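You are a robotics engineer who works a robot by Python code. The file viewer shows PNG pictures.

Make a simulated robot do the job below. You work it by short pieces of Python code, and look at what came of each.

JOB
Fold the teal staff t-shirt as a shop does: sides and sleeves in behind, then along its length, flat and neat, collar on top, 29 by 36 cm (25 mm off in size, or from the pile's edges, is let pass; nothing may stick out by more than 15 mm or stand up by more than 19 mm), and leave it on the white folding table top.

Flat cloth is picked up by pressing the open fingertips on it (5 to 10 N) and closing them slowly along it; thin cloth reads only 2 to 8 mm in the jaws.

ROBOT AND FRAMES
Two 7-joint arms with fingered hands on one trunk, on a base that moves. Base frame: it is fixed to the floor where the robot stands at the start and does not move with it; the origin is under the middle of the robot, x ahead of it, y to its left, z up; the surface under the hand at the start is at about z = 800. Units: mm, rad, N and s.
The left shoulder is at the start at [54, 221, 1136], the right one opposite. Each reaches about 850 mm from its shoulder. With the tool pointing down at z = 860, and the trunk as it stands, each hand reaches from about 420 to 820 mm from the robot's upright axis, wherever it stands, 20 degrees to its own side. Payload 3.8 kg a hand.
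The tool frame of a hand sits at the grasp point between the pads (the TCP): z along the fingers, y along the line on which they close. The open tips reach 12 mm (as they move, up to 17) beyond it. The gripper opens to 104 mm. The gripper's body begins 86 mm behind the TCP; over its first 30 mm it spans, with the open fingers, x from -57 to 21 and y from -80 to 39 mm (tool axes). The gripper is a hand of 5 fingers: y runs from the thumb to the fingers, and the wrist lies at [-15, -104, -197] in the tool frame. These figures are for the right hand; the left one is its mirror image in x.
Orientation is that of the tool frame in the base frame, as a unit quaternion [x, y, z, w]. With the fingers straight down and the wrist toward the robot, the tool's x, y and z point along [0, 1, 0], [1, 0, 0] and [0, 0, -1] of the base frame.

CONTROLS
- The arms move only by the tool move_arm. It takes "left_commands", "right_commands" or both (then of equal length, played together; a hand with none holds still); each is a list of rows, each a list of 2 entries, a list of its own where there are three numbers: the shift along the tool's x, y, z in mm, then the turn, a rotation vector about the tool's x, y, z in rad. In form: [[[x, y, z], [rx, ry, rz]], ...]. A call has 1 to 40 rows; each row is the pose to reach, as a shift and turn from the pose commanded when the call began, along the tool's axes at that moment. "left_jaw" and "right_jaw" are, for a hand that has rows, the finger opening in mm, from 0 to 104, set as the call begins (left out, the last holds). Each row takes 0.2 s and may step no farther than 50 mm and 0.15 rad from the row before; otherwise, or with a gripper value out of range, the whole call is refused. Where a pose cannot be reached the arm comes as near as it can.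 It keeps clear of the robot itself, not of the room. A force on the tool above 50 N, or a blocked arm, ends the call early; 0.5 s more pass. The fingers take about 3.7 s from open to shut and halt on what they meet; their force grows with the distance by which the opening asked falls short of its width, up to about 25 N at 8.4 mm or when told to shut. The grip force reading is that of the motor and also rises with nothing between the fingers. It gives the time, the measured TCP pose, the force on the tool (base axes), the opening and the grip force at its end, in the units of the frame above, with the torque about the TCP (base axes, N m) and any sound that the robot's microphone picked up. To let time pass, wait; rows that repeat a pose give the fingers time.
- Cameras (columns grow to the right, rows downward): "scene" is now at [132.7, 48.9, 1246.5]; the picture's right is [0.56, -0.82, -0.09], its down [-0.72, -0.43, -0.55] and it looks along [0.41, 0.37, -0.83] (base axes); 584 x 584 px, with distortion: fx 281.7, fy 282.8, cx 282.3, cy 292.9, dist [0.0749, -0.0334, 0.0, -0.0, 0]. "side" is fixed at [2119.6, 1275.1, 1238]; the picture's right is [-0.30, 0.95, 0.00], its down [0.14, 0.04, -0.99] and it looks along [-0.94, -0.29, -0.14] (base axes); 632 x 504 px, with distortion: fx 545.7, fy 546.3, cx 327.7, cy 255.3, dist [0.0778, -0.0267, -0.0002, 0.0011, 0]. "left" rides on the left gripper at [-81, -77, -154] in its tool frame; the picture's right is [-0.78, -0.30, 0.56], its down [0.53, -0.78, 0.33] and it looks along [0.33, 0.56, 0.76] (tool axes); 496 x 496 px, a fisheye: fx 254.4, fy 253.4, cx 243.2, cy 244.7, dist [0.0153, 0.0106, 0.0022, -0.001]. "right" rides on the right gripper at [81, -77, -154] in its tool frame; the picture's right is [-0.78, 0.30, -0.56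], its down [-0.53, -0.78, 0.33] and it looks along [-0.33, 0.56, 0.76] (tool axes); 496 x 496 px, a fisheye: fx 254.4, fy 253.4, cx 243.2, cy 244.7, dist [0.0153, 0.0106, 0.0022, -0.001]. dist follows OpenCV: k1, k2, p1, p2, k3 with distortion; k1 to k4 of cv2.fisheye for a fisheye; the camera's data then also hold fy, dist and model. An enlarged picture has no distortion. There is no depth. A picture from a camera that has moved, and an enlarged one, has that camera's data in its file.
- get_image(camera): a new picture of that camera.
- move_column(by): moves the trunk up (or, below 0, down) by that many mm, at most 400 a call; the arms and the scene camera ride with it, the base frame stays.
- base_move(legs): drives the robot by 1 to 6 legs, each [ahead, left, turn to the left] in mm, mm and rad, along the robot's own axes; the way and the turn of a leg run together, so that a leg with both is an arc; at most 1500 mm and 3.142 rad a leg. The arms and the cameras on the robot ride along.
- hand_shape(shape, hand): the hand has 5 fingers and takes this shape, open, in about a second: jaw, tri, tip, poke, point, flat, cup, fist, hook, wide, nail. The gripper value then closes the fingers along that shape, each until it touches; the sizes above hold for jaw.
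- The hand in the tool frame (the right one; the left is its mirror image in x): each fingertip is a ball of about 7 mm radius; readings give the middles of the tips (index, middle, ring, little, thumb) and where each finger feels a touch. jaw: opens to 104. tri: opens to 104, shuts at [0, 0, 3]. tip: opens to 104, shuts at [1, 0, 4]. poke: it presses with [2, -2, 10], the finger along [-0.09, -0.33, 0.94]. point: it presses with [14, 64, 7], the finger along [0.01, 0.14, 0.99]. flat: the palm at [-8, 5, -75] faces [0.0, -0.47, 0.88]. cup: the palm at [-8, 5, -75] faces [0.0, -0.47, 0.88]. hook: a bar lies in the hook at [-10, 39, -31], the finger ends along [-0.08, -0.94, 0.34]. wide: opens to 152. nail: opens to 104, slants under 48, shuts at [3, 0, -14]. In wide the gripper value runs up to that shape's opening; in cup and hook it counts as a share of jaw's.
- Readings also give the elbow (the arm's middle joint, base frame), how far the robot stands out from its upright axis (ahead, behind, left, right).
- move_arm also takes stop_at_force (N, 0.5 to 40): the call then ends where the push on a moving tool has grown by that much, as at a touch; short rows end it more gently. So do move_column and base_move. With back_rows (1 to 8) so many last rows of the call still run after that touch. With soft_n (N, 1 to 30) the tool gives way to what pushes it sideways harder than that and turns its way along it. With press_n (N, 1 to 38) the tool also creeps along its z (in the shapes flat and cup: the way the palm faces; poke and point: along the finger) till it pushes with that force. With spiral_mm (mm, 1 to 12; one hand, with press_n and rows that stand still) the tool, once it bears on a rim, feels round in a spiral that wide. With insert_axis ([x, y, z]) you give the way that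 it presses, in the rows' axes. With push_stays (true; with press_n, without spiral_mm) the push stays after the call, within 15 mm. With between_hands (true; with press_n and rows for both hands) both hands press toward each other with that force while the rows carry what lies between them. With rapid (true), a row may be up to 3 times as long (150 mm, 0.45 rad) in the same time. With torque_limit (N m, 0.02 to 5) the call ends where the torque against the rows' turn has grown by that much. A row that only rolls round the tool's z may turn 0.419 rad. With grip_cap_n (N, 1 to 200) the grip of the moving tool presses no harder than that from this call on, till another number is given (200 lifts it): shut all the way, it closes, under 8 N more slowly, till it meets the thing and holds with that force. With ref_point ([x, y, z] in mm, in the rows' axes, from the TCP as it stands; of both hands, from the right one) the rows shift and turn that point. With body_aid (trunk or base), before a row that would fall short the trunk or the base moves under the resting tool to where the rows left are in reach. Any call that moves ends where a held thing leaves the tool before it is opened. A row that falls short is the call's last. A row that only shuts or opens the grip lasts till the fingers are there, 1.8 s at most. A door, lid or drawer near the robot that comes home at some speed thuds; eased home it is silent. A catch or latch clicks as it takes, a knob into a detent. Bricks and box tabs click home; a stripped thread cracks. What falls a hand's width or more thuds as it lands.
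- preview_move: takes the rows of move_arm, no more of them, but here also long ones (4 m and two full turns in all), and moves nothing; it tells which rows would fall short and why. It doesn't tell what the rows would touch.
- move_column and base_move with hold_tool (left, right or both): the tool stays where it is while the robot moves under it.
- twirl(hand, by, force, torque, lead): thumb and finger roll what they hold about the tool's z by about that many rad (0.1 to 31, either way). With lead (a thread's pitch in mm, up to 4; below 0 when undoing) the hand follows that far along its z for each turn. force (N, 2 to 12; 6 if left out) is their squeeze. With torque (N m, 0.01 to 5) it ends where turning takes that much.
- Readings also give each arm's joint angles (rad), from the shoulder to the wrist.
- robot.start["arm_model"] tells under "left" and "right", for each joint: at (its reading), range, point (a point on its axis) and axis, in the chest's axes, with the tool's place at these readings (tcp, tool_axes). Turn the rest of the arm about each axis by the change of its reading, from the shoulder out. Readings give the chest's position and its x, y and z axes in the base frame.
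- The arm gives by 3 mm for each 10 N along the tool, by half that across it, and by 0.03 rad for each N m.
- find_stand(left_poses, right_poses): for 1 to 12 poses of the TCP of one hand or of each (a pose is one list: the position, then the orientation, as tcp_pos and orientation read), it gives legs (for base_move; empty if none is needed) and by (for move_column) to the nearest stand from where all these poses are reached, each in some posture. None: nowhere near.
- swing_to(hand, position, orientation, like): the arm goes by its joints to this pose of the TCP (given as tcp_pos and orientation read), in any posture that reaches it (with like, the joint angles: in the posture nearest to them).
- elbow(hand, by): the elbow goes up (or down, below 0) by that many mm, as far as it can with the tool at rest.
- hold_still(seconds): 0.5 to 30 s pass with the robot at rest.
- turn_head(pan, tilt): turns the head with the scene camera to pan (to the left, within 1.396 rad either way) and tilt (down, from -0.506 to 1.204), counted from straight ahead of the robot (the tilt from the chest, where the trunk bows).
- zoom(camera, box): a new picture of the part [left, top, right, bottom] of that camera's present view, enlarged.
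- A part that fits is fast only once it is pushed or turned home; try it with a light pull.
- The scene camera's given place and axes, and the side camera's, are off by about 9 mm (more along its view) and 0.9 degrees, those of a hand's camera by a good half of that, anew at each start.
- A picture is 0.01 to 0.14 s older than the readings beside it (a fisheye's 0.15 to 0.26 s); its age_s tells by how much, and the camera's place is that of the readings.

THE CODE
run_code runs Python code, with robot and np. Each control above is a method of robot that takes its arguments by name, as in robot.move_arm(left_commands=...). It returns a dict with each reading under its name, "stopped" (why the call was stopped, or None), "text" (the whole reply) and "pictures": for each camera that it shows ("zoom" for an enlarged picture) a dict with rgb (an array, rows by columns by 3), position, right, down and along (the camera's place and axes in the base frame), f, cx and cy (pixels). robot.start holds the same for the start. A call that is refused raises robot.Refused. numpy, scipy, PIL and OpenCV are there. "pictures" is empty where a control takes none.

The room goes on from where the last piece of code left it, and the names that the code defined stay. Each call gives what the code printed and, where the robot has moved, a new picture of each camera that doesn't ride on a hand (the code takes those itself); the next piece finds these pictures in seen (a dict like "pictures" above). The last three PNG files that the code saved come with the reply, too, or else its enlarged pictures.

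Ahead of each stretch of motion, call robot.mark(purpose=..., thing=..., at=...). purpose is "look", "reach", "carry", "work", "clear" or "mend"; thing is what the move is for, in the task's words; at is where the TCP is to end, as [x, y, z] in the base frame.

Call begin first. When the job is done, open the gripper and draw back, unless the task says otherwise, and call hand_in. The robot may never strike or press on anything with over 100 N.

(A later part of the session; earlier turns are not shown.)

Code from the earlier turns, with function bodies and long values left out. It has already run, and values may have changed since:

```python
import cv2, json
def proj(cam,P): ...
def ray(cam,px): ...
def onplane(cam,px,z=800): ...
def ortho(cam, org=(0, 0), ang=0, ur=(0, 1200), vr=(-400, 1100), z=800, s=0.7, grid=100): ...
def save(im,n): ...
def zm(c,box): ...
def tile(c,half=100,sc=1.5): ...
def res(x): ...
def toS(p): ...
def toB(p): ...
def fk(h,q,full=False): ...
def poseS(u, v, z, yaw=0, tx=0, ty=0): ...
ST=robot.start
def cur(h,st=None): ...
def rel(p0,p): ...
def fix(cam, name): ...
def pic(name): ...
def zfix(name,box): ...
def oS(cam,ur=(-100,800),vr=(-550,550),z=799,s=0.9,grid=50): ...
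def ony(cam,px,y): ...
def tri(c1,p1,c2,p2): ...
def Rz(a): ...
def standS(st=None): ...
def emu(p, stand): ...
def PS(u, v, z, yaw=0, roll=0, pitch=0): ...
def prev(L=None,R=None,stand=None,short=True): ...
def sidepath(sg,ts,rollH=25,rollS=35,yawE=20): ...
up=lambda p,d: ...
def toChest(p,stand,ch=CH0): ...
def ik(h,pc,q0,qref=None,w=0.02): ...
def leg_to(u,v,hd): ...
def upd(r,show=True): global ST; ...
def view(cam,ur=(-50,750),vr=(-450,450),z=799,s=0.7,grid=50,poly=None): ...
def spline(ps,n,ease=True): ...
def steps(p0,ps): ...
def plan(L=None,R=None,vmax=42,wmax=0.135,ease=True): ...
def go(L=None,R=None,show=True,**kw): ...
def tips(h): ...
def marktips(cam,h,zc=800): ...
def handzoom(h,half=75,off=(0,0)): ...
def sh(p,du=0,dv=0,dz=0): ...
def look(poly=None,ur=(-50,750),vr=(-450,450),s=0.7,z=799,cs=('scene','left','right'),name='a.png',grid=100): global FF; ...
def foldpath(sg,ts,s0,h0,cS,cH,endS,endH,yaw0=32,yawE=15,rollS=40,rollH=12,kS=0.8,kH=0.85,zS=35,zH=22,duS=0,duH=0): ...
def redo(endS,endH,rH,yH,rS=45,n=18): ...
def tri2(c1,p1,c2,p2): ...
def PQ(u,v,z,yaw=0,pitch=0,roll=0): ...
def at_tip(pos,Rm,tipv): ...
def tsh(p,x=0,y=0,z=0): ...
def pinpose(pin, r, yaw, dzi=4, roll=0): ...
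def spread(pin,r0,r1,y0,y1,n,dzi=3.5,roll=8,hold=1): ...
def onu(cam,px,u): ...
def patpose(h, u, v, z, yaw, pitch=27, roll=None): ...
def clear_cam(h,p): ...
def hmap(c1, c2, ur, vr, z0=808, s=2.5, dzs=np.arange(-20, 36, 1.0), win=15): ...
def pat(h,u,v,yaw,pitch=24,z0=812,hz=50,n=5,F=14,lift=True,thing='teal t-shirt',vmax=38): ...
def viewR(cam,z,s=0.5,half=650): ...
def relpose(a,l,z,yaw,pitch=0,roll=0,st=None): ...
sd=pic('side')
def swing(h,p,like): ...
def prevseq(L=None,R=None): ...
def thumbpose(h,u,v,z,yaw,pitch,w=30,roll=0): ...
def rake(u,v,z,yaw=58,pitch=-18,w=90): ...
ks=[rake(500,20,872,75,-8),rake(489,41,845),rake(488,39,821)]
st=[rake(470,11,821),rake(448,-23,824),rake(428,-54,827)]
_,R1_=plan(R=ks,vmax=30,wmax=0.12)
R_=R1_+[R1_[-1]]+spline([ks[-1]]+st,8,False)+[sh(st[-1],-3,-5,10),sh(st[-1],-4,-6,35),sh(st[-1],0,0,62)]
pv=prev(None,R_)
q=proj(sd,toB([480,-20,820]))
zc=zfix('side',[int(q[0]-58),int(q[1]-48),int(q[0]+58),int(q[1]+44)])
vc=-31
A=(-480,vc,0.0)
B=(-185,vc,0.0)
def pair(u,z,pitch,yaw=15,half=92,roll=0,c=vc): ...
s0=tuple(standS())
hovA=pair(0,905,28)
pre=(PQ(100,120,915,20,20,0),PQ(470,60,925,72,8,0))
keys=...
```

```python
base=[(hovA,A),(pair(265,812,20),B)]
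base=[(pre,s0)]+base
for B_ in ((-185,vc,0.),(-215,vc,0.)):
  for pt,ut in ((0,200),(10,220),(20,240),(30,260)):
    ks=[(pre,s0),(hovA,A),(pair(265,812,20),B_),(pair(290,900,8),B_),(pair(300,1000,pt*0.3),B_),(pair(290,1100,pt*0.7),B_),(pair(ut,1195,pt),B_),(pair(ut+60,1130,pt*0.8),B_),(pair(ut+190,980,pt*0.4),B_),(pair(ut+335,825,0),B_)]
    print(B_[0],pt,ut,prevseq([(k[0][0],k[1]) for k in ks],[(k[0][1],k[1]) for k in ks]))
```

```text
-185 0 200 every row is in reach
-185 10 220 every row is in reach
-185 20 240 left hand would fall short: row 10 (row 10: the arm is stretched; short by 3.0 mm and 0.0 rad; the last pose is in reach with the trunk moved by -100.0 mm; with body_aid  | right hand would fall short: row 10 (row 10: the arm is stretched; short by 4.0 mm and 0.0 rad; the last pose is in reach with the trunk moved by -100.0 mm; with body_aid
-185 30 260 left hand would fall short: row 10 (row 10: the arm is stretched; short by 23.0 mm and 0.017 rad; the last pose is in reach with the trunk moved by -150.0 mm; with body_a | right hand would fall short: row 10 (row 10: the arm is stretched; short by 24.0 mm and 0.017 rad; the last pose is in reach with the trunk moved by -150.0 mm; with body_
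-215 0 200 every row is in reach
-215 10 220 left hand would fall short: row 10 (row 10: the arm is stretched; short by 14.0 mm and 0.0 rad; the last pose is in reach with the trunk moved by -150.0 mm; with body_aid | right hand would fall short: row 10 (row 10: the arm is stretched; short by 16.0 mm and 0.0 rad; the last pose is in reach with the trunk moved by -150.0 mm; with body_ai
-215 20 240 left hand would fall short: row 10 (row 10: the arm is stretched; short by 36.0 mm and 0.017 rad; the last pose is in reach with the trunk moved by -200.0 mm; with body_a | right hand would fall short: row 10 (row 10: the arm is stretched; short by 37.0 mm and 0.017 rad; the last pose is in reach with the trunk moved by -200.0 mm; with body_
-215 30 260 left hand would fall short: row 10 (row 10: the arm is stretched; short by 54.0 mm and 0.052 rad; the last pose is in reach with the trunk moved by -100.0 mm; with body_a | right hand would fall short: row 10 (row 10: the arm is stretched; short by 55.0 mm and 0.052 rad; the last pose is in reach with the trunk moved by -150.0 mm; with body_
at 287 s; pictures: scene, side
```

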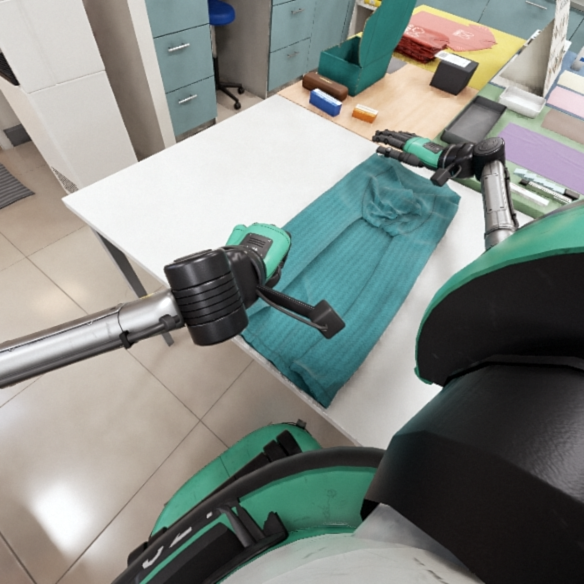

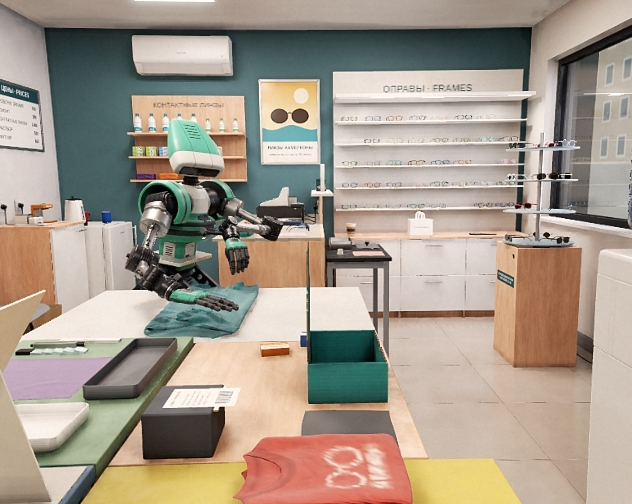

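```python
hl,hr=emu(hovA[0],A),emu(hovA[1],A)
L_,R_=plan(L=[PQ(-30,120,905,40,22,0),hl],R=[up(cur('right'),40),PQ(400,90,905,80,22,0),hr],vmax=47,wmax=0.14)
pv=prev(L_,R_); print(len(L_),pv)
if 'every row' in pv:
    robot.mark(purpose='reach',thing='hem of the teal t-shirt',at=[float(x) for x in toB([8,vc,805])])
    go(L_,R_)
    upd(robot.hand_shape(shape='jaw',hand='right'),False)
    leg=leg_to(-480,vc,0); print(leg)
    upd(robot.base_move(legs=[leg]))
    upd(robot.turn_head(pan=0,tilt=0.6),False)
    look(ur=(-80,750),vr=(-250,250),s=0.9,z=801,grid=50)
```

```text
22 every row is in reach
t 292.3 stopped stopped in row 20 (right hand): the arm was blocked; the commanded pose is now the measured one stand [-216.5 -248.    73.4]
left [-130.3  207.5  904.7] F [0.2, -0.3, -0.1] w 29.7 g 0.0 q [ 1.14  0.98 -1.38  2.41  0.11 -1.13  1.28]
right [101.2 168.2 906.7] F [-0.6, -0.1, -0.7] w 95.9 g 0.1 q [ 0.05  0.48 -0.06  2.4   0.32 -1.08  0.22]
  > stops so far: 1
  > stopped in row 20 (right hand): the arm was blocked; the commanded pose is now the measured one
[-87.63222145232865, 355.2808592849439, -1.2811974487742996]
t 296.7 stopped None stand [-479.4  -28.5   -0.3]
left [-15.8  19.  904.6] F [0.0, -0.2, -0.2] w 29.7 g 0.0 q [ 1.14  0.98 -1.38  2.41  0.11 -1.13  1.28]
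right [  12.5 -214.4  906.9] F [-0.3, 0.5, -0.6] w 102.9 g 0.1 q [ 0.05  0.48 -0.06  2.4   0.32 -1.08  0.22]
at 298 s; pictures: scene, side, a.png
```

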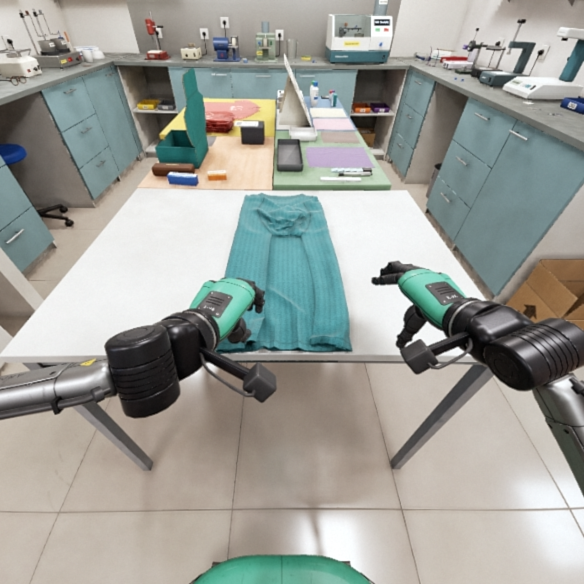

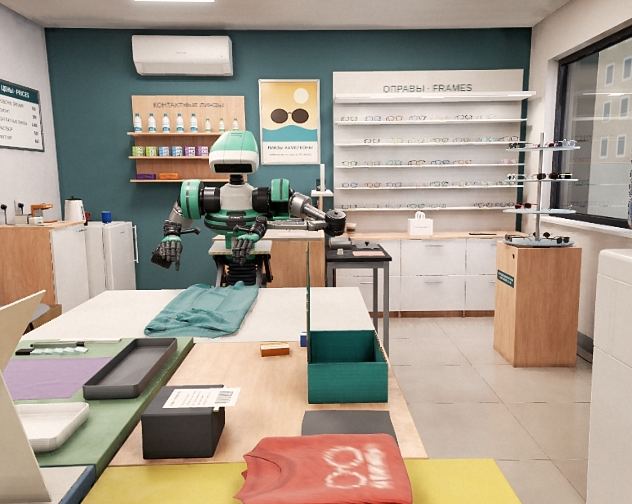

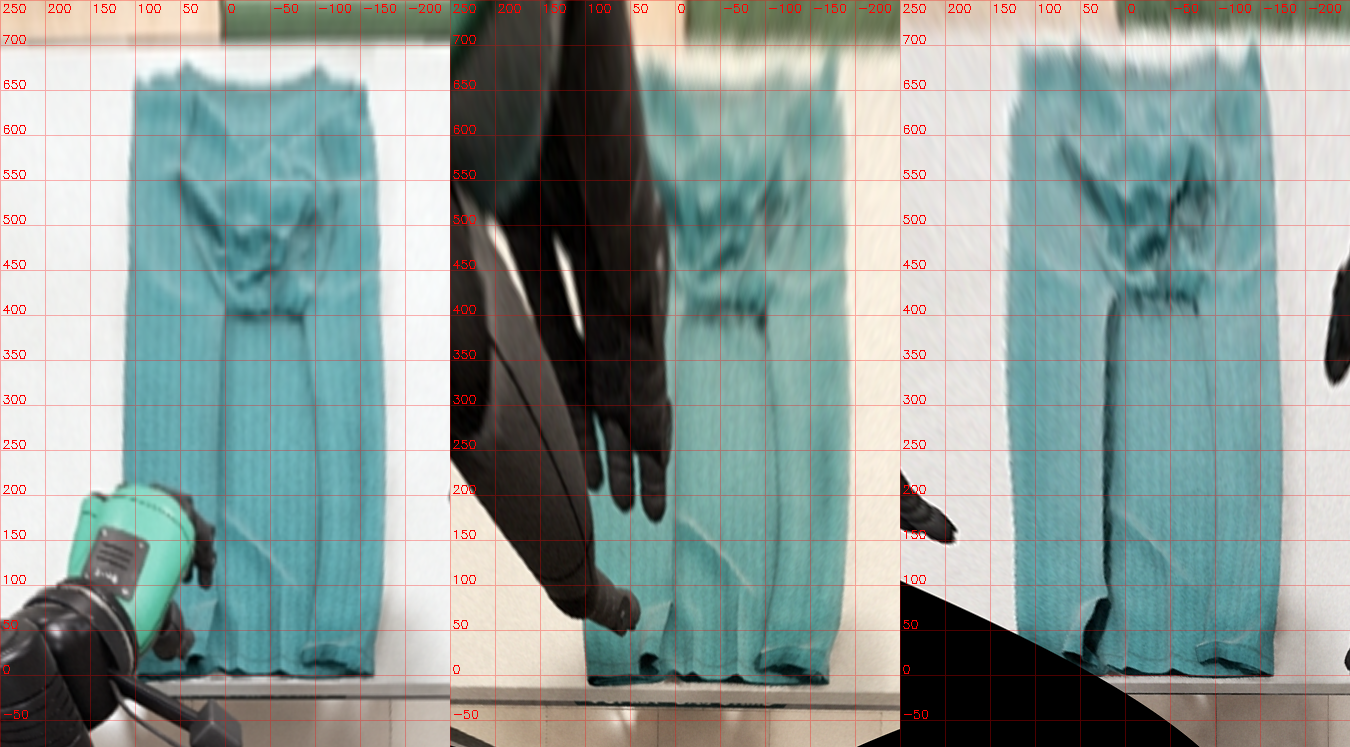

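```python
def relxy(p):
    s=standS(); q=toS(p); d=q[:2]-s[:2]; c,sn=np.cos(s[2]),np.sin(s[2]); return np.array([d[0]*c+d[1]*sn,-d[0]*sn+d[1]*c,q[2]])
for h in ('left','right'): print(h,relxy(ST[h+'_elbow']).round())
e=relxy(ST['right_elbow']); a=np.radians(73.4); print('then at S',-216.5+e[0]*np.cos(a)-e[1]*np.sin(a),-248+e[0]*np.sin(a)+e[1]*np.cos(a))
q=proj(sd,toB([-350,-30,950])); zc=zfix('side',[int(q[0]-110),int(q[1]-85),int(q[0]+110),int(q[1]+90)])
save(zc['rgb'],'b.png')
zL=handzoom('left',100,(30,60)); Sc=pic('scene'); q=proj(Sc,toB([20,-30,800])); zb=zfix('scene',[int(q[0]-80),int(q[1]-80),int(q[0]+80),int(q[1]+80)])
save(np.hstack([zL['rgb'],zb['rgb'][44:540]]),'a.png')
```

```text
left [ 214.  444. 1035.]
right [  58. -356.  872.]
then at S 141.27837419851286 -294.10124679299815
at 298 s; pictures: b.png, a.png
```

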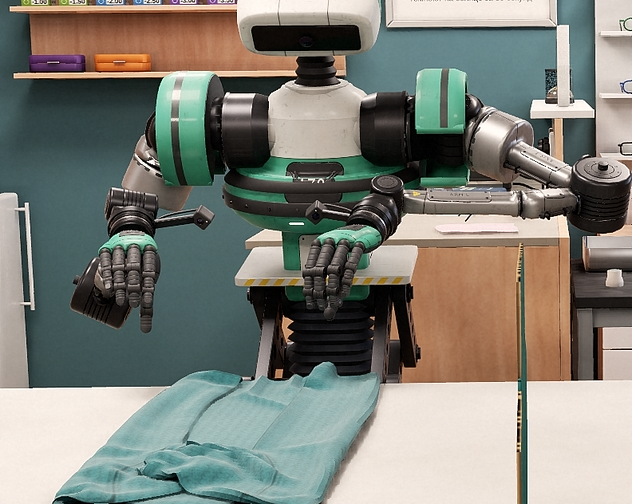

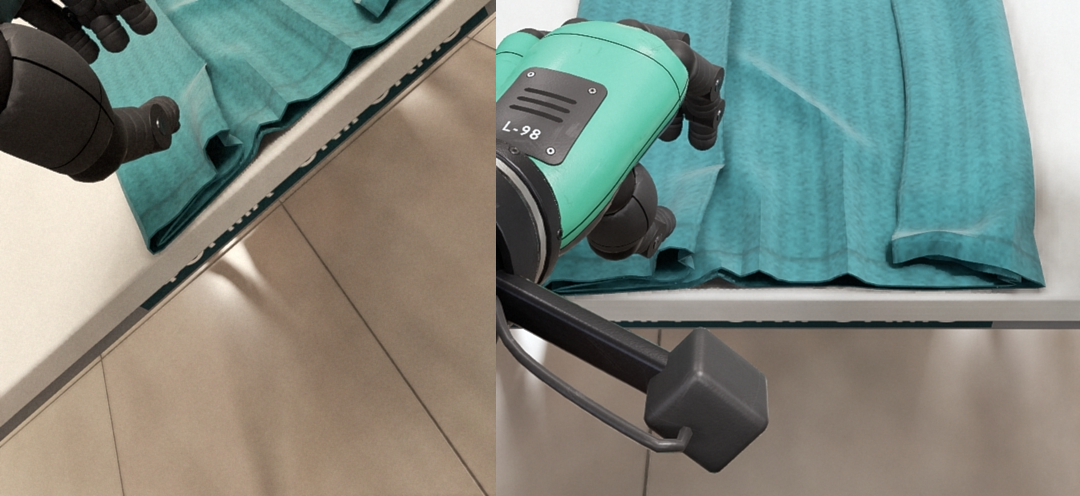

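```python
robot.mark(purpose='mend',thing='right elbow clear of the table',at=[float(x) for x in cur('right')[0]])
upd(robot.elbow(hand='right',by=150))
for h in ('left','right'): print(h,relxy(ST[h+'_elbow']).round())
def fpose(h,u,v,z,yaw,pitch,w,roll=0):
    sx=1 if h=='left' else -1
    return at_tip([u,v,z],PQ(0,0,0,yaw,pitch,roll)[1],[2.5*sx,w/2+7,3.8])
gl=fpose('left',29,58,832,-15,35,46); gr=fpose('right',29,-120,838,15,35,46)
L_,R_=plan(L=[up(gl,35),gl],R=[up(gr,35),gr],vmax=35)
pv=prev(L_,R_); print(len(L_),pv)
if 'every row' in pv:
    robot.mark(purpose='reach',thing='hem of the teal t-shirt',at=[float(x) for x in gl[0]])
    go(L_+[L_[-1]]*2,R_+[R_[-1]]*2,left_jaw=46,right_jaw=46)
    print(tips('left').round(1)); print(tips('right').round(1))
    for h in ('left','right'): print(h,relxy(ST[h+'_elbow']).round())
    zL=handzoom('left',80,(5,15)); zR=handzoom('right',80,(-5,15))
    save(np.hstack([marktips(zL,'left',797),marktips(zR,'right',797)]),'a.png')
    save(np.hstack([view(zL,(-60,100),(-20,140),797,3,20),view(zR,(-60,100),(-200,-40),797,3,20)]),'b.png')
```

```text
t 299.8 stopped None stand [-479.4  -28.6   -0.2]
left [-15.6  19.  904.3] F [0.1, -0.4, -0.1] w 29.7 g 0.0 q [ 1.14  0.98 -1.38  2.41  0.11 -1.13  1.28]
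right [  12.7 -214.5  906.4] F [-0.7, 0.7, -0.9] w 102.9 g 0.0 q [ 0.36  1.2  -0.51  2.4   0.25 -0.88  1.  ]
left [ 214.  444. 1035.]
right [ 105. -491. 1021.]
6 every row is in reach
t 301.6 stopped None stand [-479.4  -28.6   -0.2]
left [  2.2  62.7 817.5] F [-0.3, -0.4, -0.1] w 44.8 g 0.1 q [ 0.89  1.03 -1.46  2.24 -0.48 -0.96  1.61]
right [   3.3 -124.3  824.1] F [-0.3, 0.4, -0.8] w 45.1 g 0.0 q [ 0.22  0.8  -0.74  2.25 -0.4  -0.8   1.1 ]
  > left_mean force: [-0.19, -0.55, -0.25]
  > right_mean force: [-0.48, 0.6, -0.97]
  > stops so far: 1
[[ 26.5  50.2 831.7]
 [ 31.8  66.7 831.9]
 [ 34.   83.7 834. ]
 [ 31.5  98.7 846.1]
 [-20.2  68.2 798.4]]
[[  28.1 -111.9  838.7]
 [  32.3 -128.5  838.8]
 [  34.9 -145.5  842.2]
 [  33.7 -160.   853.4]
 [ -18.7 -130.3  803.9]]
left [ 174.  453. 1006.]
right [  93. -420.  917.]
at 302 s; pictures: scene, side, a.png, b.png
```

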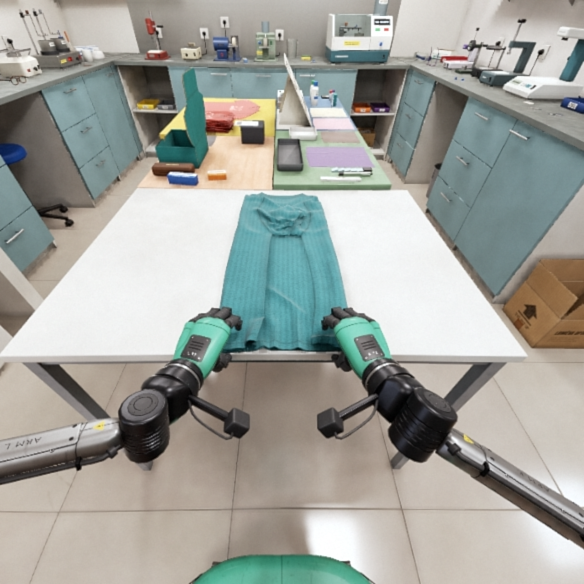

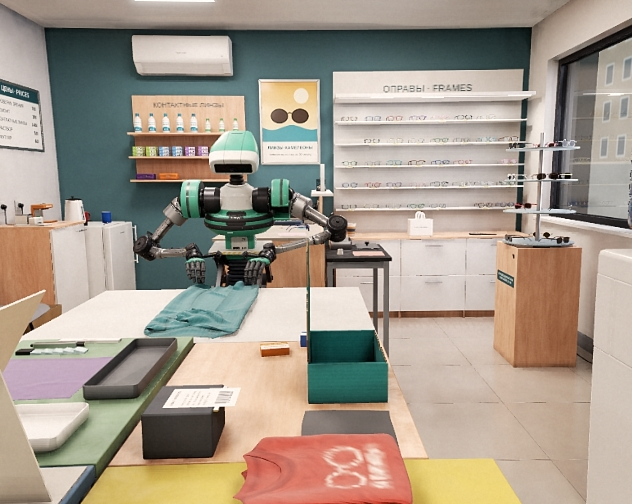

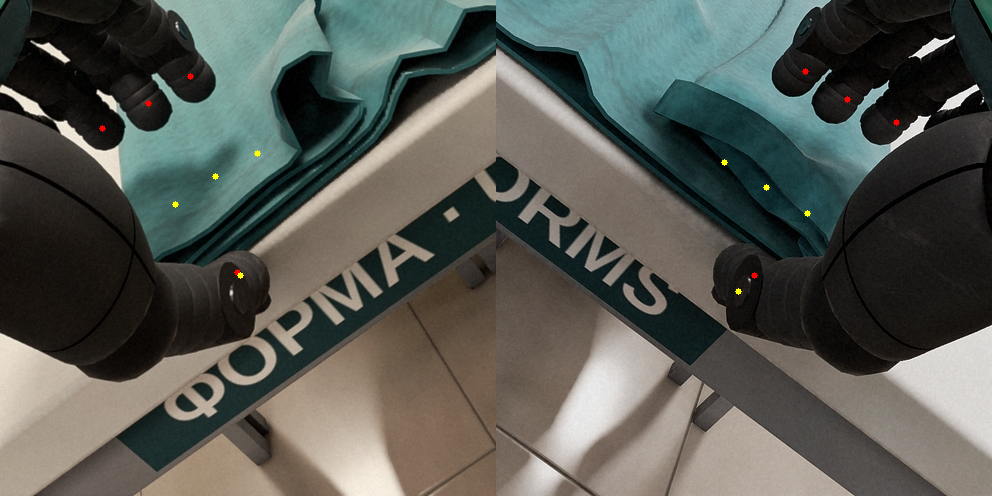

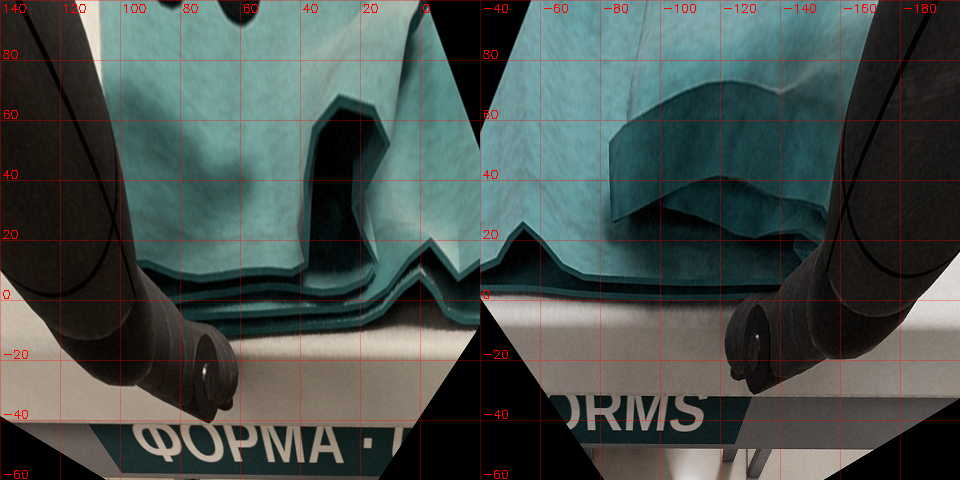

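```python
def prof(cam,v,z=797,ur=(-70,30)):
    im=oS(cam,ur,(v-6,v+6),z,4,0).astype(float).mean(1); u=ur[1]-np.arange(len(im))/4
    g=cv2.GaussianBlur(im.mean(1)[:,None],(0,0),2).ravel(); d=np.gradient(g)
    pk=[i for i in range(2,len(d)-2) if abs(d[i])>=abs(d[i-1]) and abs(d[i])>abs(d[i+1]) and abs(d[i])>0.5]
    return [(round(u[i],1),round(d[i],1)) for i in pk]
for h,cn,v in (('left',zL,20),('right',zR,-80)):
    print(h,'now',toS(cn['position']).round(),prof(cn,v))
    print(h,'before',toS(FF[h]['position']).round(),prof(FF[h],v if h=='left' else -200))
Sc=pic('scene'); q=proj(Sc,toB([0,-30,797])); zb=zfix('scene',[int(q[0]-50),int(q[1]-50),int(q[0]+50),int(q[1]+50)])
print('scene',toS(zb['position']).round(),prof(zb,-30))
save(np.hstack([view(zL,(-70,30),(-30,90),797,4,10),view(FF['left'],(-70,30),(-30,90),797,4,10),view(zR,(-70,30),(-150,-30),797,4,10),view(FF['right'],(-70,30),(-220,-100),797,4,10)]),'a.png')
```

```text
left now [-167.   24.  900.] [(np.float64(23.2), np.float64(-0.5)), (np.float64(18.5), np.float64(-0.7)), (np.float64(16.5), np.float64(-0.9)), (np.float64(11.8), np.float64(3.0)), (np.float64(10.2), np.float64(2.8)), (np.float64(6.5), np.float64(-1.1)), (np.float64(4.8), np.float64(-1.9)), (np.float64(0.8), np.float64(1.9)), (np.float64(-1.2), np.float64(-3.6)), (np.float64(-3.5), np.float64(-1.0)), (np.float64(-5.2), np.float64(3.9)), (np.float64(-7.0), np.float64(-3.5)), (np.float64(-8.2), np.float64(-2.0)), (np.float64(-10.5), np.float64(19.9)), (np.float64(-18.8), np.float64(-6.9)), (np.float64(-42.2), np.float64(-16.7)), (np.float64(-46.0), np.float64(4.9)), (np.float64(-49.2), np.float64(-4.9)), (np.float64(-53.0), np.float64(0.8)), (np.float64(-54.2), np.float64(-0.9)), (np.float64(-58.5), np.float64(7.0)), (np.float64(-60.2), np.float64(-2.7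)), (np.float64(-63.0), np.float64(-1.6)), (np.float64(-67.0), np.float64(1.6))]
left before [-174.   -9. 1009.] [(np.float64(26.0), np.float64(-3.0)), (np.float64(21.0), np.float64(1.2)), (np.float64(10.2), np.float64(-1.5)), (np.float64(4.0), np.float64(1.2)), (np.float64(-0.2), np.float64(-1.3)), (np.float64(-4.8), np.float64(9.7)), (np.float64(-9.2), np.float64(0.8)), (np.float64(-13.0), np.float64(-3.8)), (np.float64(-27.0), np.float64(-9.1)), (np.float64(-32.2), np.float64(8.0)), (np.float64(-34.8), np.float64(-1.4)), (np.float64(-36.5), np.float64(1.2))]
right now [-161.  -84.  907.] [(np.float64(27.0), np.float64(-1.5)), (np.float64(25.8), np.float64(0.8)), (np.float64(23.5), np.float64(-0.9)), (np.float64(21.2), np.float64(0.7)), (np.float64(18.8), np.float64(1.7)), (np.float64(10.2), np.float64(0.6)), (np.float64(8.5), np.float64(-13.8)), (np.float64(6.2), np.float64(-6.9)), (np.float64(2.8), np.float64(6.2)), (np.float64(1.0), np.float64(-1.7)), (np.float64(-1.0), np.float64(13.3)), (np.float64(-8.0), np.float64(-3.9)), (np.float64(-31.8), np.float64(-9.3)), (np.float64(-35.8), np.float64(9.3)), (np.float64(-38.0), np.float64(-5.7)), (np.float64(-43.2), np.float64(-8.8)), (np.float64(-47.8), np.float64(7.9)), (np.float64(-49.2), np.float64(-2.7)), (np.float64(-56.2), np.float64(-1.0)), (np.float64(-57.0), np.float64(-1.0)), (np.float64(-59.8), np.float64(-0.9)), (np.float64(-61.8), np.float64(-1.1)), (np.float64(-64.5), np.float64(-1.2))]
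right before [-137. -166. 1010.] [(np.float64(-3.8), np.float64(-1.3)), (np.float64(-6.8), np.float64(-4.1)), (np.float64(-15.5), np.float64(0.5)), (np.float64(-17.5), np.float64(-10.0)), (np.float64(-19.5), np.float64(9.4)), (np.float64(-21.8), np.float64(-0.6)), (np.float64(-23.8), np.float64(-0.6))]
scene [-317.  -24. 1263.] [(np.float64(20.0), np.float64(-1.6)), (np.float64(16.8), np.float64(1.7)), (np.float64(13.2), np.float64(-0.5)), (np.float64(4.2), np.float64(-12.9)), (np.float64(0.2), np.float64(16.5)), (np.float64(-3.5), np.float64(2.8)), (np.float64(-7.8), np.float64(-7.6)), (np.float64(-20.8), np.float64(-19.7)), (np.float64(-24.5), np.float64(10.1))]
at 302 s; pictures: a.png
```

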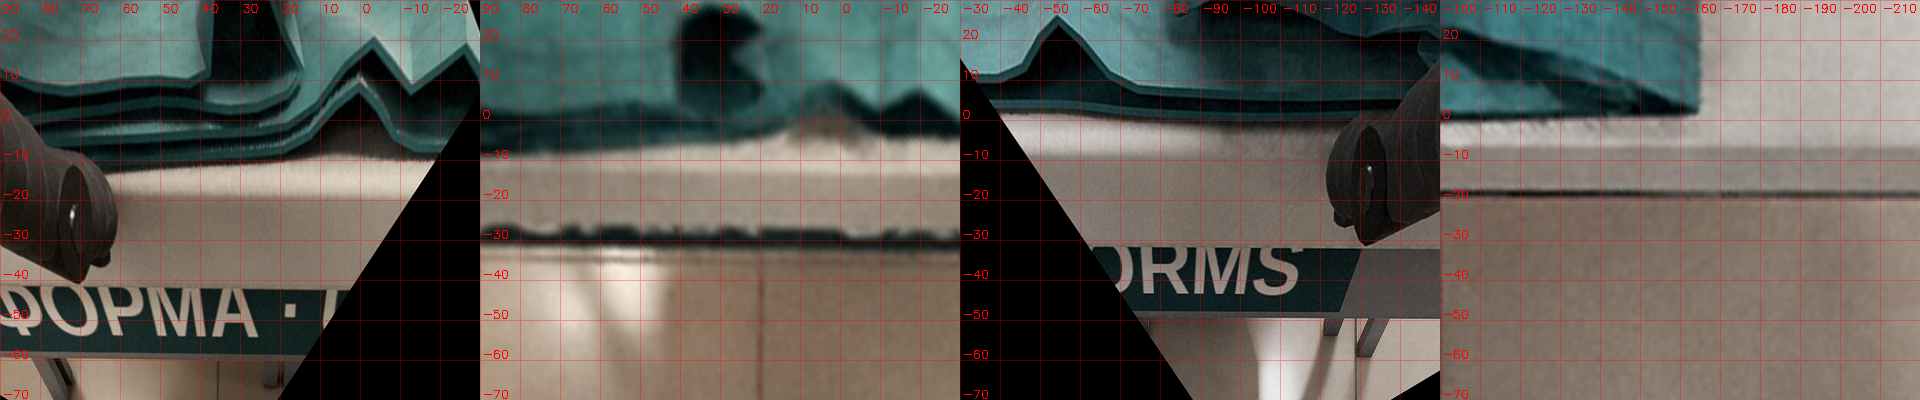

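```python
gl=fpose('left',26.5,58,811,-15,35,46); gr=fpose('right',27,-120,816,15,35,46)
L_,R_=plan(L=[gl],R=[gr],vmax=10)
go(L_,R_,show=False)
print(ST['left_force'],ST['right_force'])
go([cur('left')]*4,[cur('right')]*4,press_n=5)
print(tips('left').round(1)); print(tips('right').round(1))
zL=handzoom('left',70); zR=handzoom('right',70)
save(np.hstack([zL['rgb'],zR['rgb']]),'a.png')
```

```text
> stops so far: 1
[-0.1, -0.5, 0.0] [-0.6, 0.5, -0.4]
t 303.9 stopped None stand [-479.4  -28.6   -0.2]
left [  3.6  61.3 793.3] F [-0.8, -0.3, 2.1] w 45.1 g 0.0 q [ 0.84  1.   -1.47  2.17 -0.55 -0.94  1.65]
right [   4.1 -123.4  797.6] F [-1.0, 0.4, 1.6] w 46.2 g 0.0 q [ 0.18  0.76 -0.74  2.17 -0.49 -0.74  1.13]
  > left_mean force: [-0.41, -0.41, 0.64]
  > right_mean force: [-0.73, 0.48, 0.68]
  > stops so far: 1
[[ 27.9  48.8 807.6]
 [ 33.1  65.3 807.7]
 [ 35.4  82.3 809.9]
 [ 32.8  97.3 821.9]
 [-19.4  66.8 772.9]]
[[  27.9 -110.9  813.1]
 [  33.  -127.6  812.3]
 [  35.6 -144.6  815.8]
 [  34.3 -159.1  827. ]
 [ -17.9 -129.4  777.4]]
at 304 s; pictures: scene, side, a.png
```

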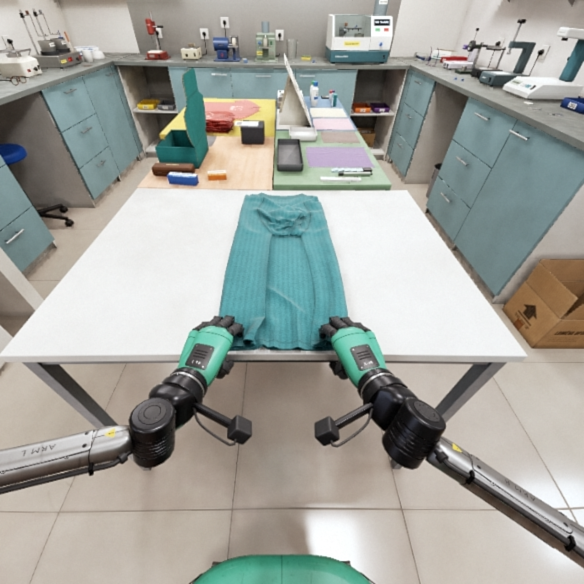

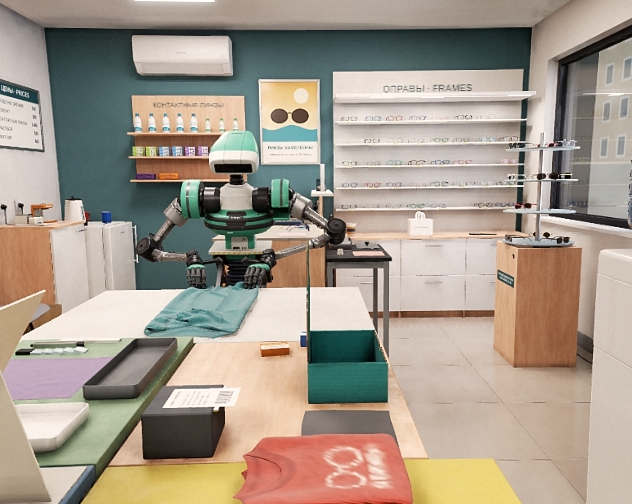

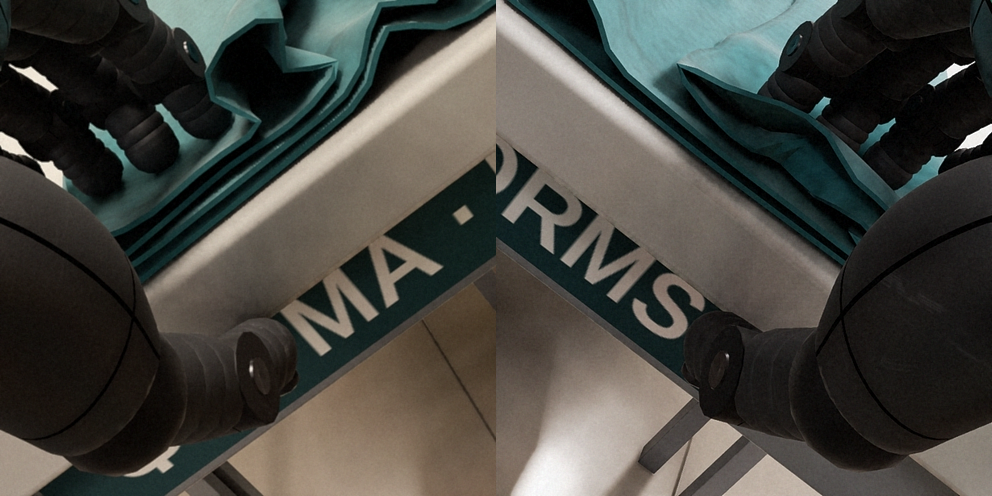

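```python
def closerows(h,yaw,n=11):
    p0=cur(h); dd=np.array([np.cos(np.radians(yaw)),np.sin(np.radians(yaw))]); o=[]
    for i in range(n):
        b=min(16.5,2.0+2.0*(i+1)); z=min(7,max(0,0.95*i))
        o.append(sh(p0,-b*dd[0],-b*dd[1],z))
    return o
robot.mark(purpose='work',thing='hem of the teal t-shirt',at=[float(x) for x in toB([-12,vc,806])])
go(closerows('left',-15),closerows('right',15),press_n=5,left_jaw=0,right_jaw=0)
print(tips('left').round(1)); print(tips('right').round(1))
zL=handzoom('left',70); zR=handzoom('right',70)
save(np.hstack([zL['rgb'],zR['rgb']]),'a.png')
```

```text
t 306.7 stopped None stand [-479.4  -28.6   -0.2]
left [-12.1  65.4 802.6] F [-1.0, 0.0, 6.4] w 7.7 g 0.1 q [ 0.82  1.03 -1.46  2.23 -0.57 -0.98  1.65]
right [ -11.3 -127.9  805.5] F [-1.3, 0.2, 6.0] w 7.3 g 4.8 q [ 0.13  0.8  -0.72  2.24 -0.51 -0.75  1.15]
  > left_mean force: [-0.03, -0.15, 7.1]
  > right_mean force: [-1.31, 0.36, 6.06]
  > right_touch: [-, -, -, -, [-0.4, -1.3, 6.1]]
  > stops so far: 1
[[ -1.4  55.9 806.7]
 [  3.5  71.8 807.5]
 [  1.6  90.4 806.3]
 [ -6.4 108.7 813.9]
 [-19.5  66.4 792.5]]
[[   1.6 -118.1  811.2]
 [   6.5 -134.4  812.2]
 [   5.7 -151.8  812.6]
 [   1.5 -169.2  821.7]
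 [ -14.6 -127.2  800. ]]
at 307 s; pictures: scene, side, a.png
```

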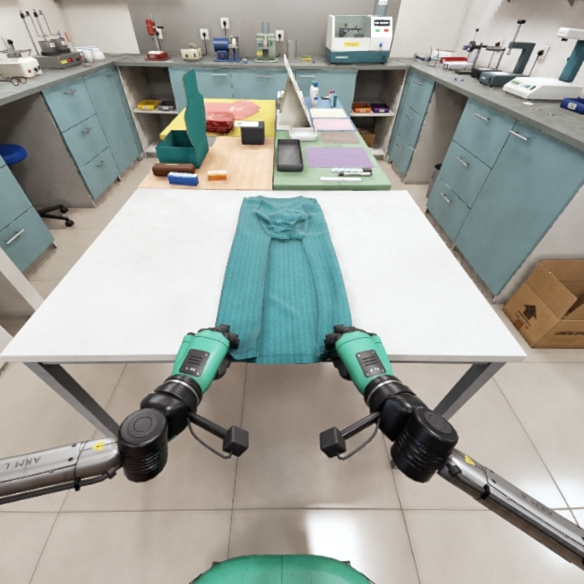

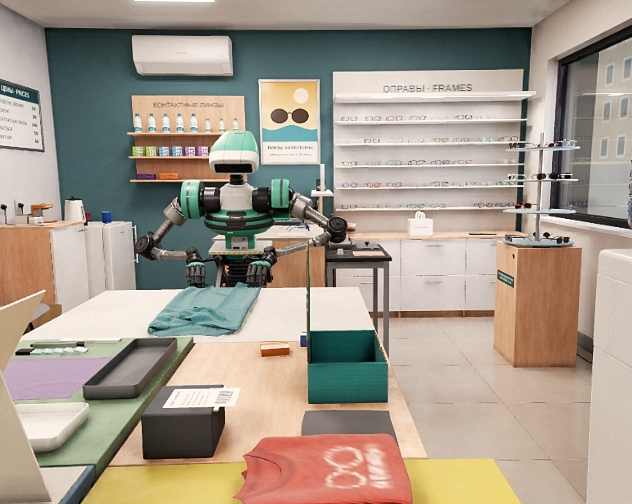

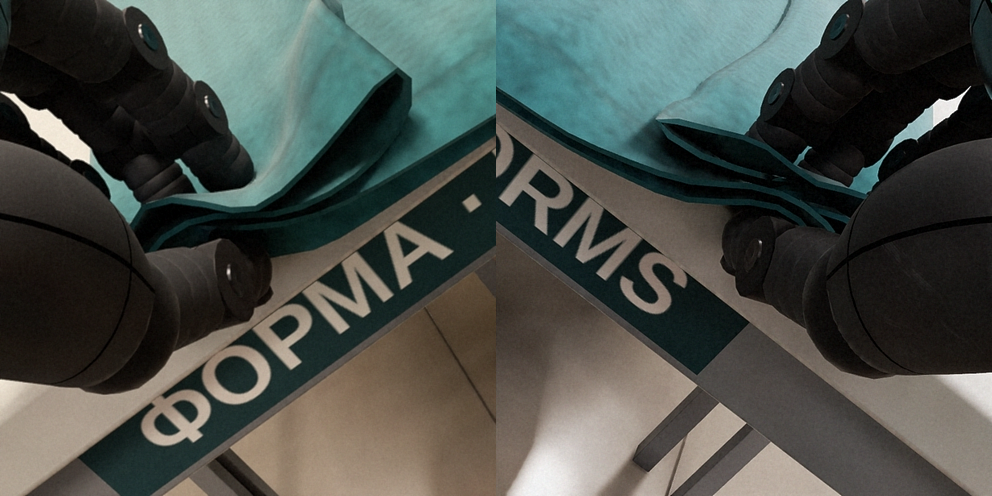

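```python
def backrows(h,yaw,bs,zs):
    p0=cur(h); dd=np.array([np.cos(np.radians(yaw)),np.sin(np.radians(yaw))])
    return [sh(p0,-b*dd[0],-b*dd[1],z) for b,z in zip(bs,zs)]
go(backrows('left',-15,[1,2,3,3,3],[0.3,0.6,1,1.5,1.5]),backrows('right',15,[1.5,3,4.5,5,5],[0.3,0.6,1,1.5,1.5]))
print(tips('left').round(1)); print(tips('right').round(1))
zL=handzoom('left',50); zR=handzoom('right',50)
save(np.hstack([zL['rgb'],zR['rgb']]),'a.png')
```

```text
t 308.5 stopped None stand [-479.3  -28.6   -0.2]
left [-15.   65.3 803.3] F [-0.2, -1.5, 5.9] w 1.4 g 4.9 q [ 0.82  1.04 -1.46  2.25 -0.57 -0.98  1.65]
right [ -14.5 -128.6  806.3] F [1.1, 1.7, 5.9] w 7.7 g 10.5 q [ 0.12  0.8  -0.71  2.25 -0.52 -0.75  1.15]
  > left_touch: [-, -, -, -, [0.3, -0.4, 8.3]]
  > stops so far: 1
[[ -3.9  56.  806. ]
 [ -0.1  72.4 807.2]
 [ -1.2  90.3 806.9]
 [ -4.8 106.4 818.5]
 [-17.5  65.1 797. ]]
[[  -1.6 -118.8  812. ]
 [   3.3 -135.2  813. ]
 [   2.5 -152.5  813.4]
 [  -1.7 -170.   822.4]
 [ -16.1 -128.3  805. ]]
at 309 s; pictures: scene, side, a.png
```

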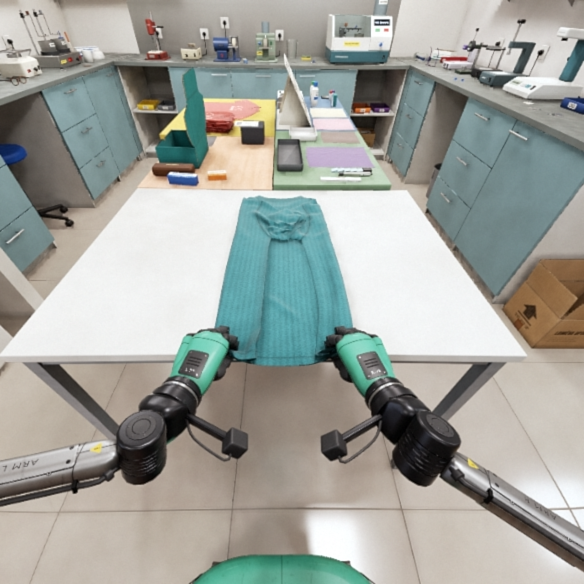

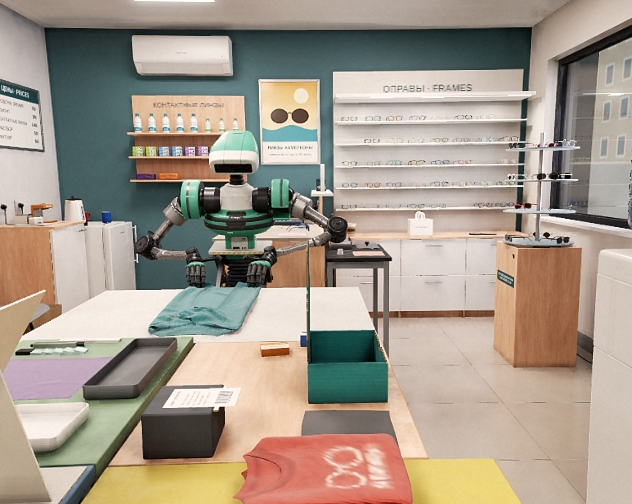

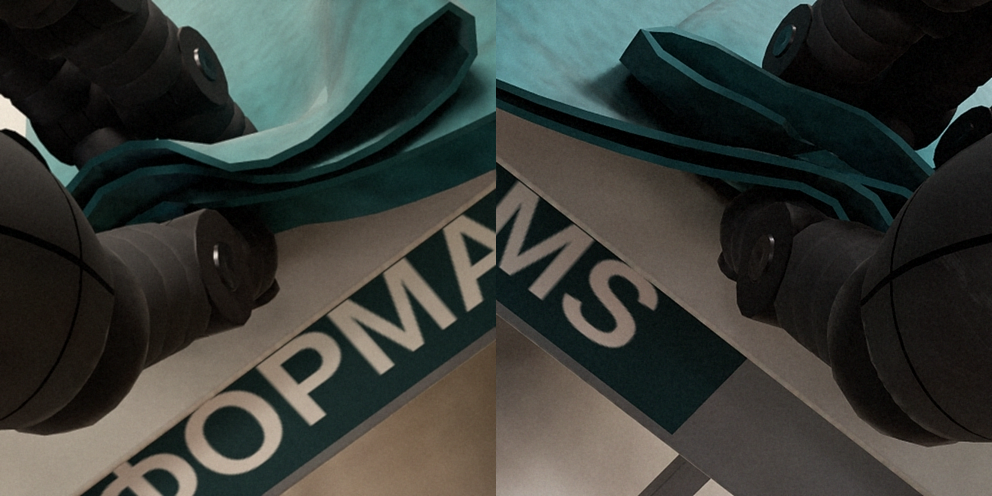

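```python
go(backrows('left',-15,[1.5,2.5,2,0,-2,-2],[3,8,16,26,34,34]),backrows('right',15,[1,2,1,-1,-3,-3],[3,8,16,26,34,34]))
print(tips('left').round(1)); print(tips('right').round(1))
zL=handzoom('left',70); zR=handzoom('right',70)
save(np.hstack([zL['rgb'],zR['rgb']]),'a.png')
```

```text
t 310.3 stopped None stand [-479.4  -28.6   -0.2]
left [-12.5  65.3 834.3] F [0.0, -0.4, -0.4] w 0.7 g 15.9 q [ 0.86  1.07 -1.42  2.32 -0.46 -1.    1.57]
right [ -11.8 -127.9  836.8] F [-0.6, 0.7, -0.6] w 7.3 g 11.4 q [ 0.17  0.83 -0.7   2.32 -0.4  -0.83  1.08]
  > stops so far: 1
[[ -3.3  55.7 836.9]
 [  1.   72.4 837.2]
 [ -1.4  91.4 839.2]
 [ -2.4 107.  847.7]
 [-15.   64.1 828.8]]
[[  -0.7 -118.1  841.7]
 [   4.2 -135.   841.8]
 [   2.9 -151.2  844. ]
 [   1.1 -169.3  852.8]
 [ -13.5 -127.6  835.5]]
at 311 s; pictures: scene, side, a.png
```

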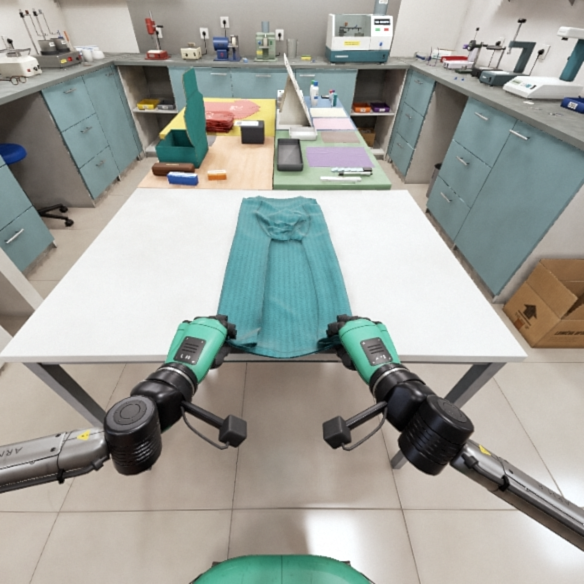

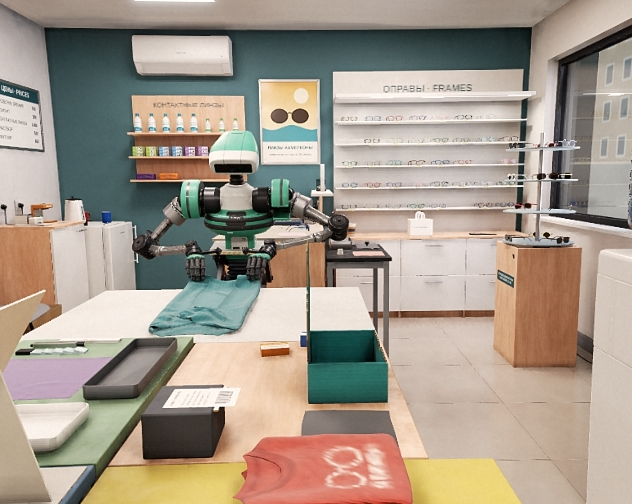

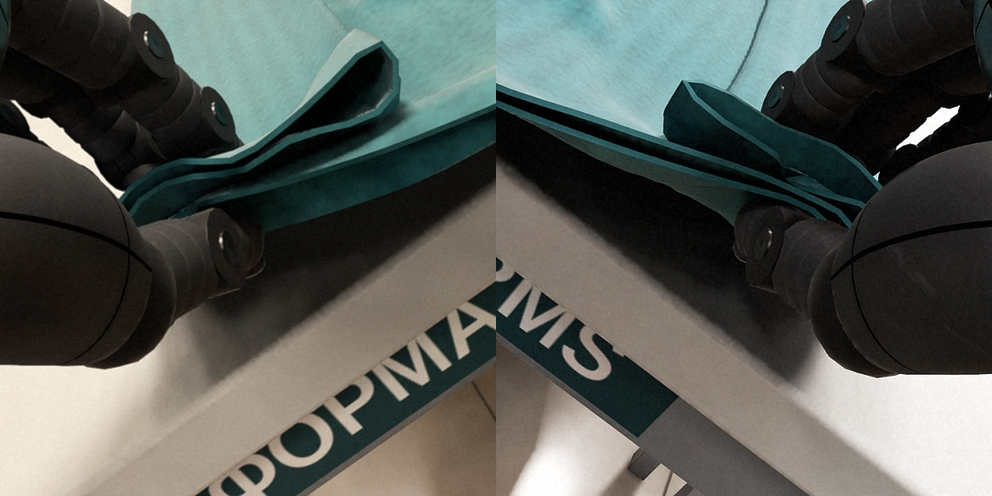

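```python
def pr2(u,z,pitch,yaw=15,vl=66.5,vr=-129,dz=1.3): return PQ(u,vl,z-dz,-yaw,pitch,0),PQ(u,vr,z+dz,yaw,pitch,0)
ks=[pr2(5,890,30),pr2(28,950,24),pr2(48,1000,18)]
L_,R_=plan(L=[k[0] for k in ks],R=[k[1] for k in ks],vmax=32)
pv=prev(L_,R_); print(len(L_),pv)
if 'every row' in pv:
    robot.mark(purpose='work',thing='hem of the teal t-shirt, folded up to the shoulders',at=[float(x) for x in toB([545,vc,828])])
    go(L_,R_)
    for h in ('left','right'): print(h,relxy(ST[h+'_elbow']).round())
    leg=leg_to(-188,standS()[1],np.degrees(standS()[2])); print(leg)
    upd(robot.base_move(legs=[leg]))
    look(ur=(-80,750),vr=(-250,250),s=0.9,z=801,grid=50)
    q=proj(sd,toB([400,-30,880])); zc=zfix('side',[int(q[0]-90),int(q[1]-75),int(q[0]+90),int(q[1]+70)])
    save(zc['rgb'],'b.png'); save(np.hstack([FF['left']['rgb'],FF['right']['rgb']]),'c.png')
```

```text
8 every row is in reach
t 312.8 stopped None stand [-479.4  -28.6   -0.2]
left [ 48.2  66.1 998.6] F [0.1, -0.4, -0.3] w 0.0 g 24.9 q [ 1.42  0.97 -1.18  2.23  0.72 -1.22  1.02]
right [  48.3 -129.1 1000.6] F [-0.5, 0.8, -1.5] w 7.3 g 11.3 q [ 0.9   0.66 -0.61  2.22  0.53 -1.48  0.67]
  > stops so far: 1
left [ 237.  442. 1087.]
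right [ 237. -390.  973.]
[291.41312649528794, 0.816702353052314, 0.0]
t 316.1 stopped None stand [-184.6  -31.9   -0.3]
left [341.2  64.9 999. ] F [-0.1, -0.3, -0.1] w 0.0 g 25.4 q [ 1.42  0.97 -1.18  2.23  0.72 -1.23  1.01]
right [ 341.8 -129.9 1001.5] F [-0.5, 0.6, -0.7] w 7.3 g 11.3 q [ 0.9   0.66 -0.61  2.22  0.53 -1.48  0.67]
at 317 s; pictures: scene, side, a.png, b.png, c.png
```

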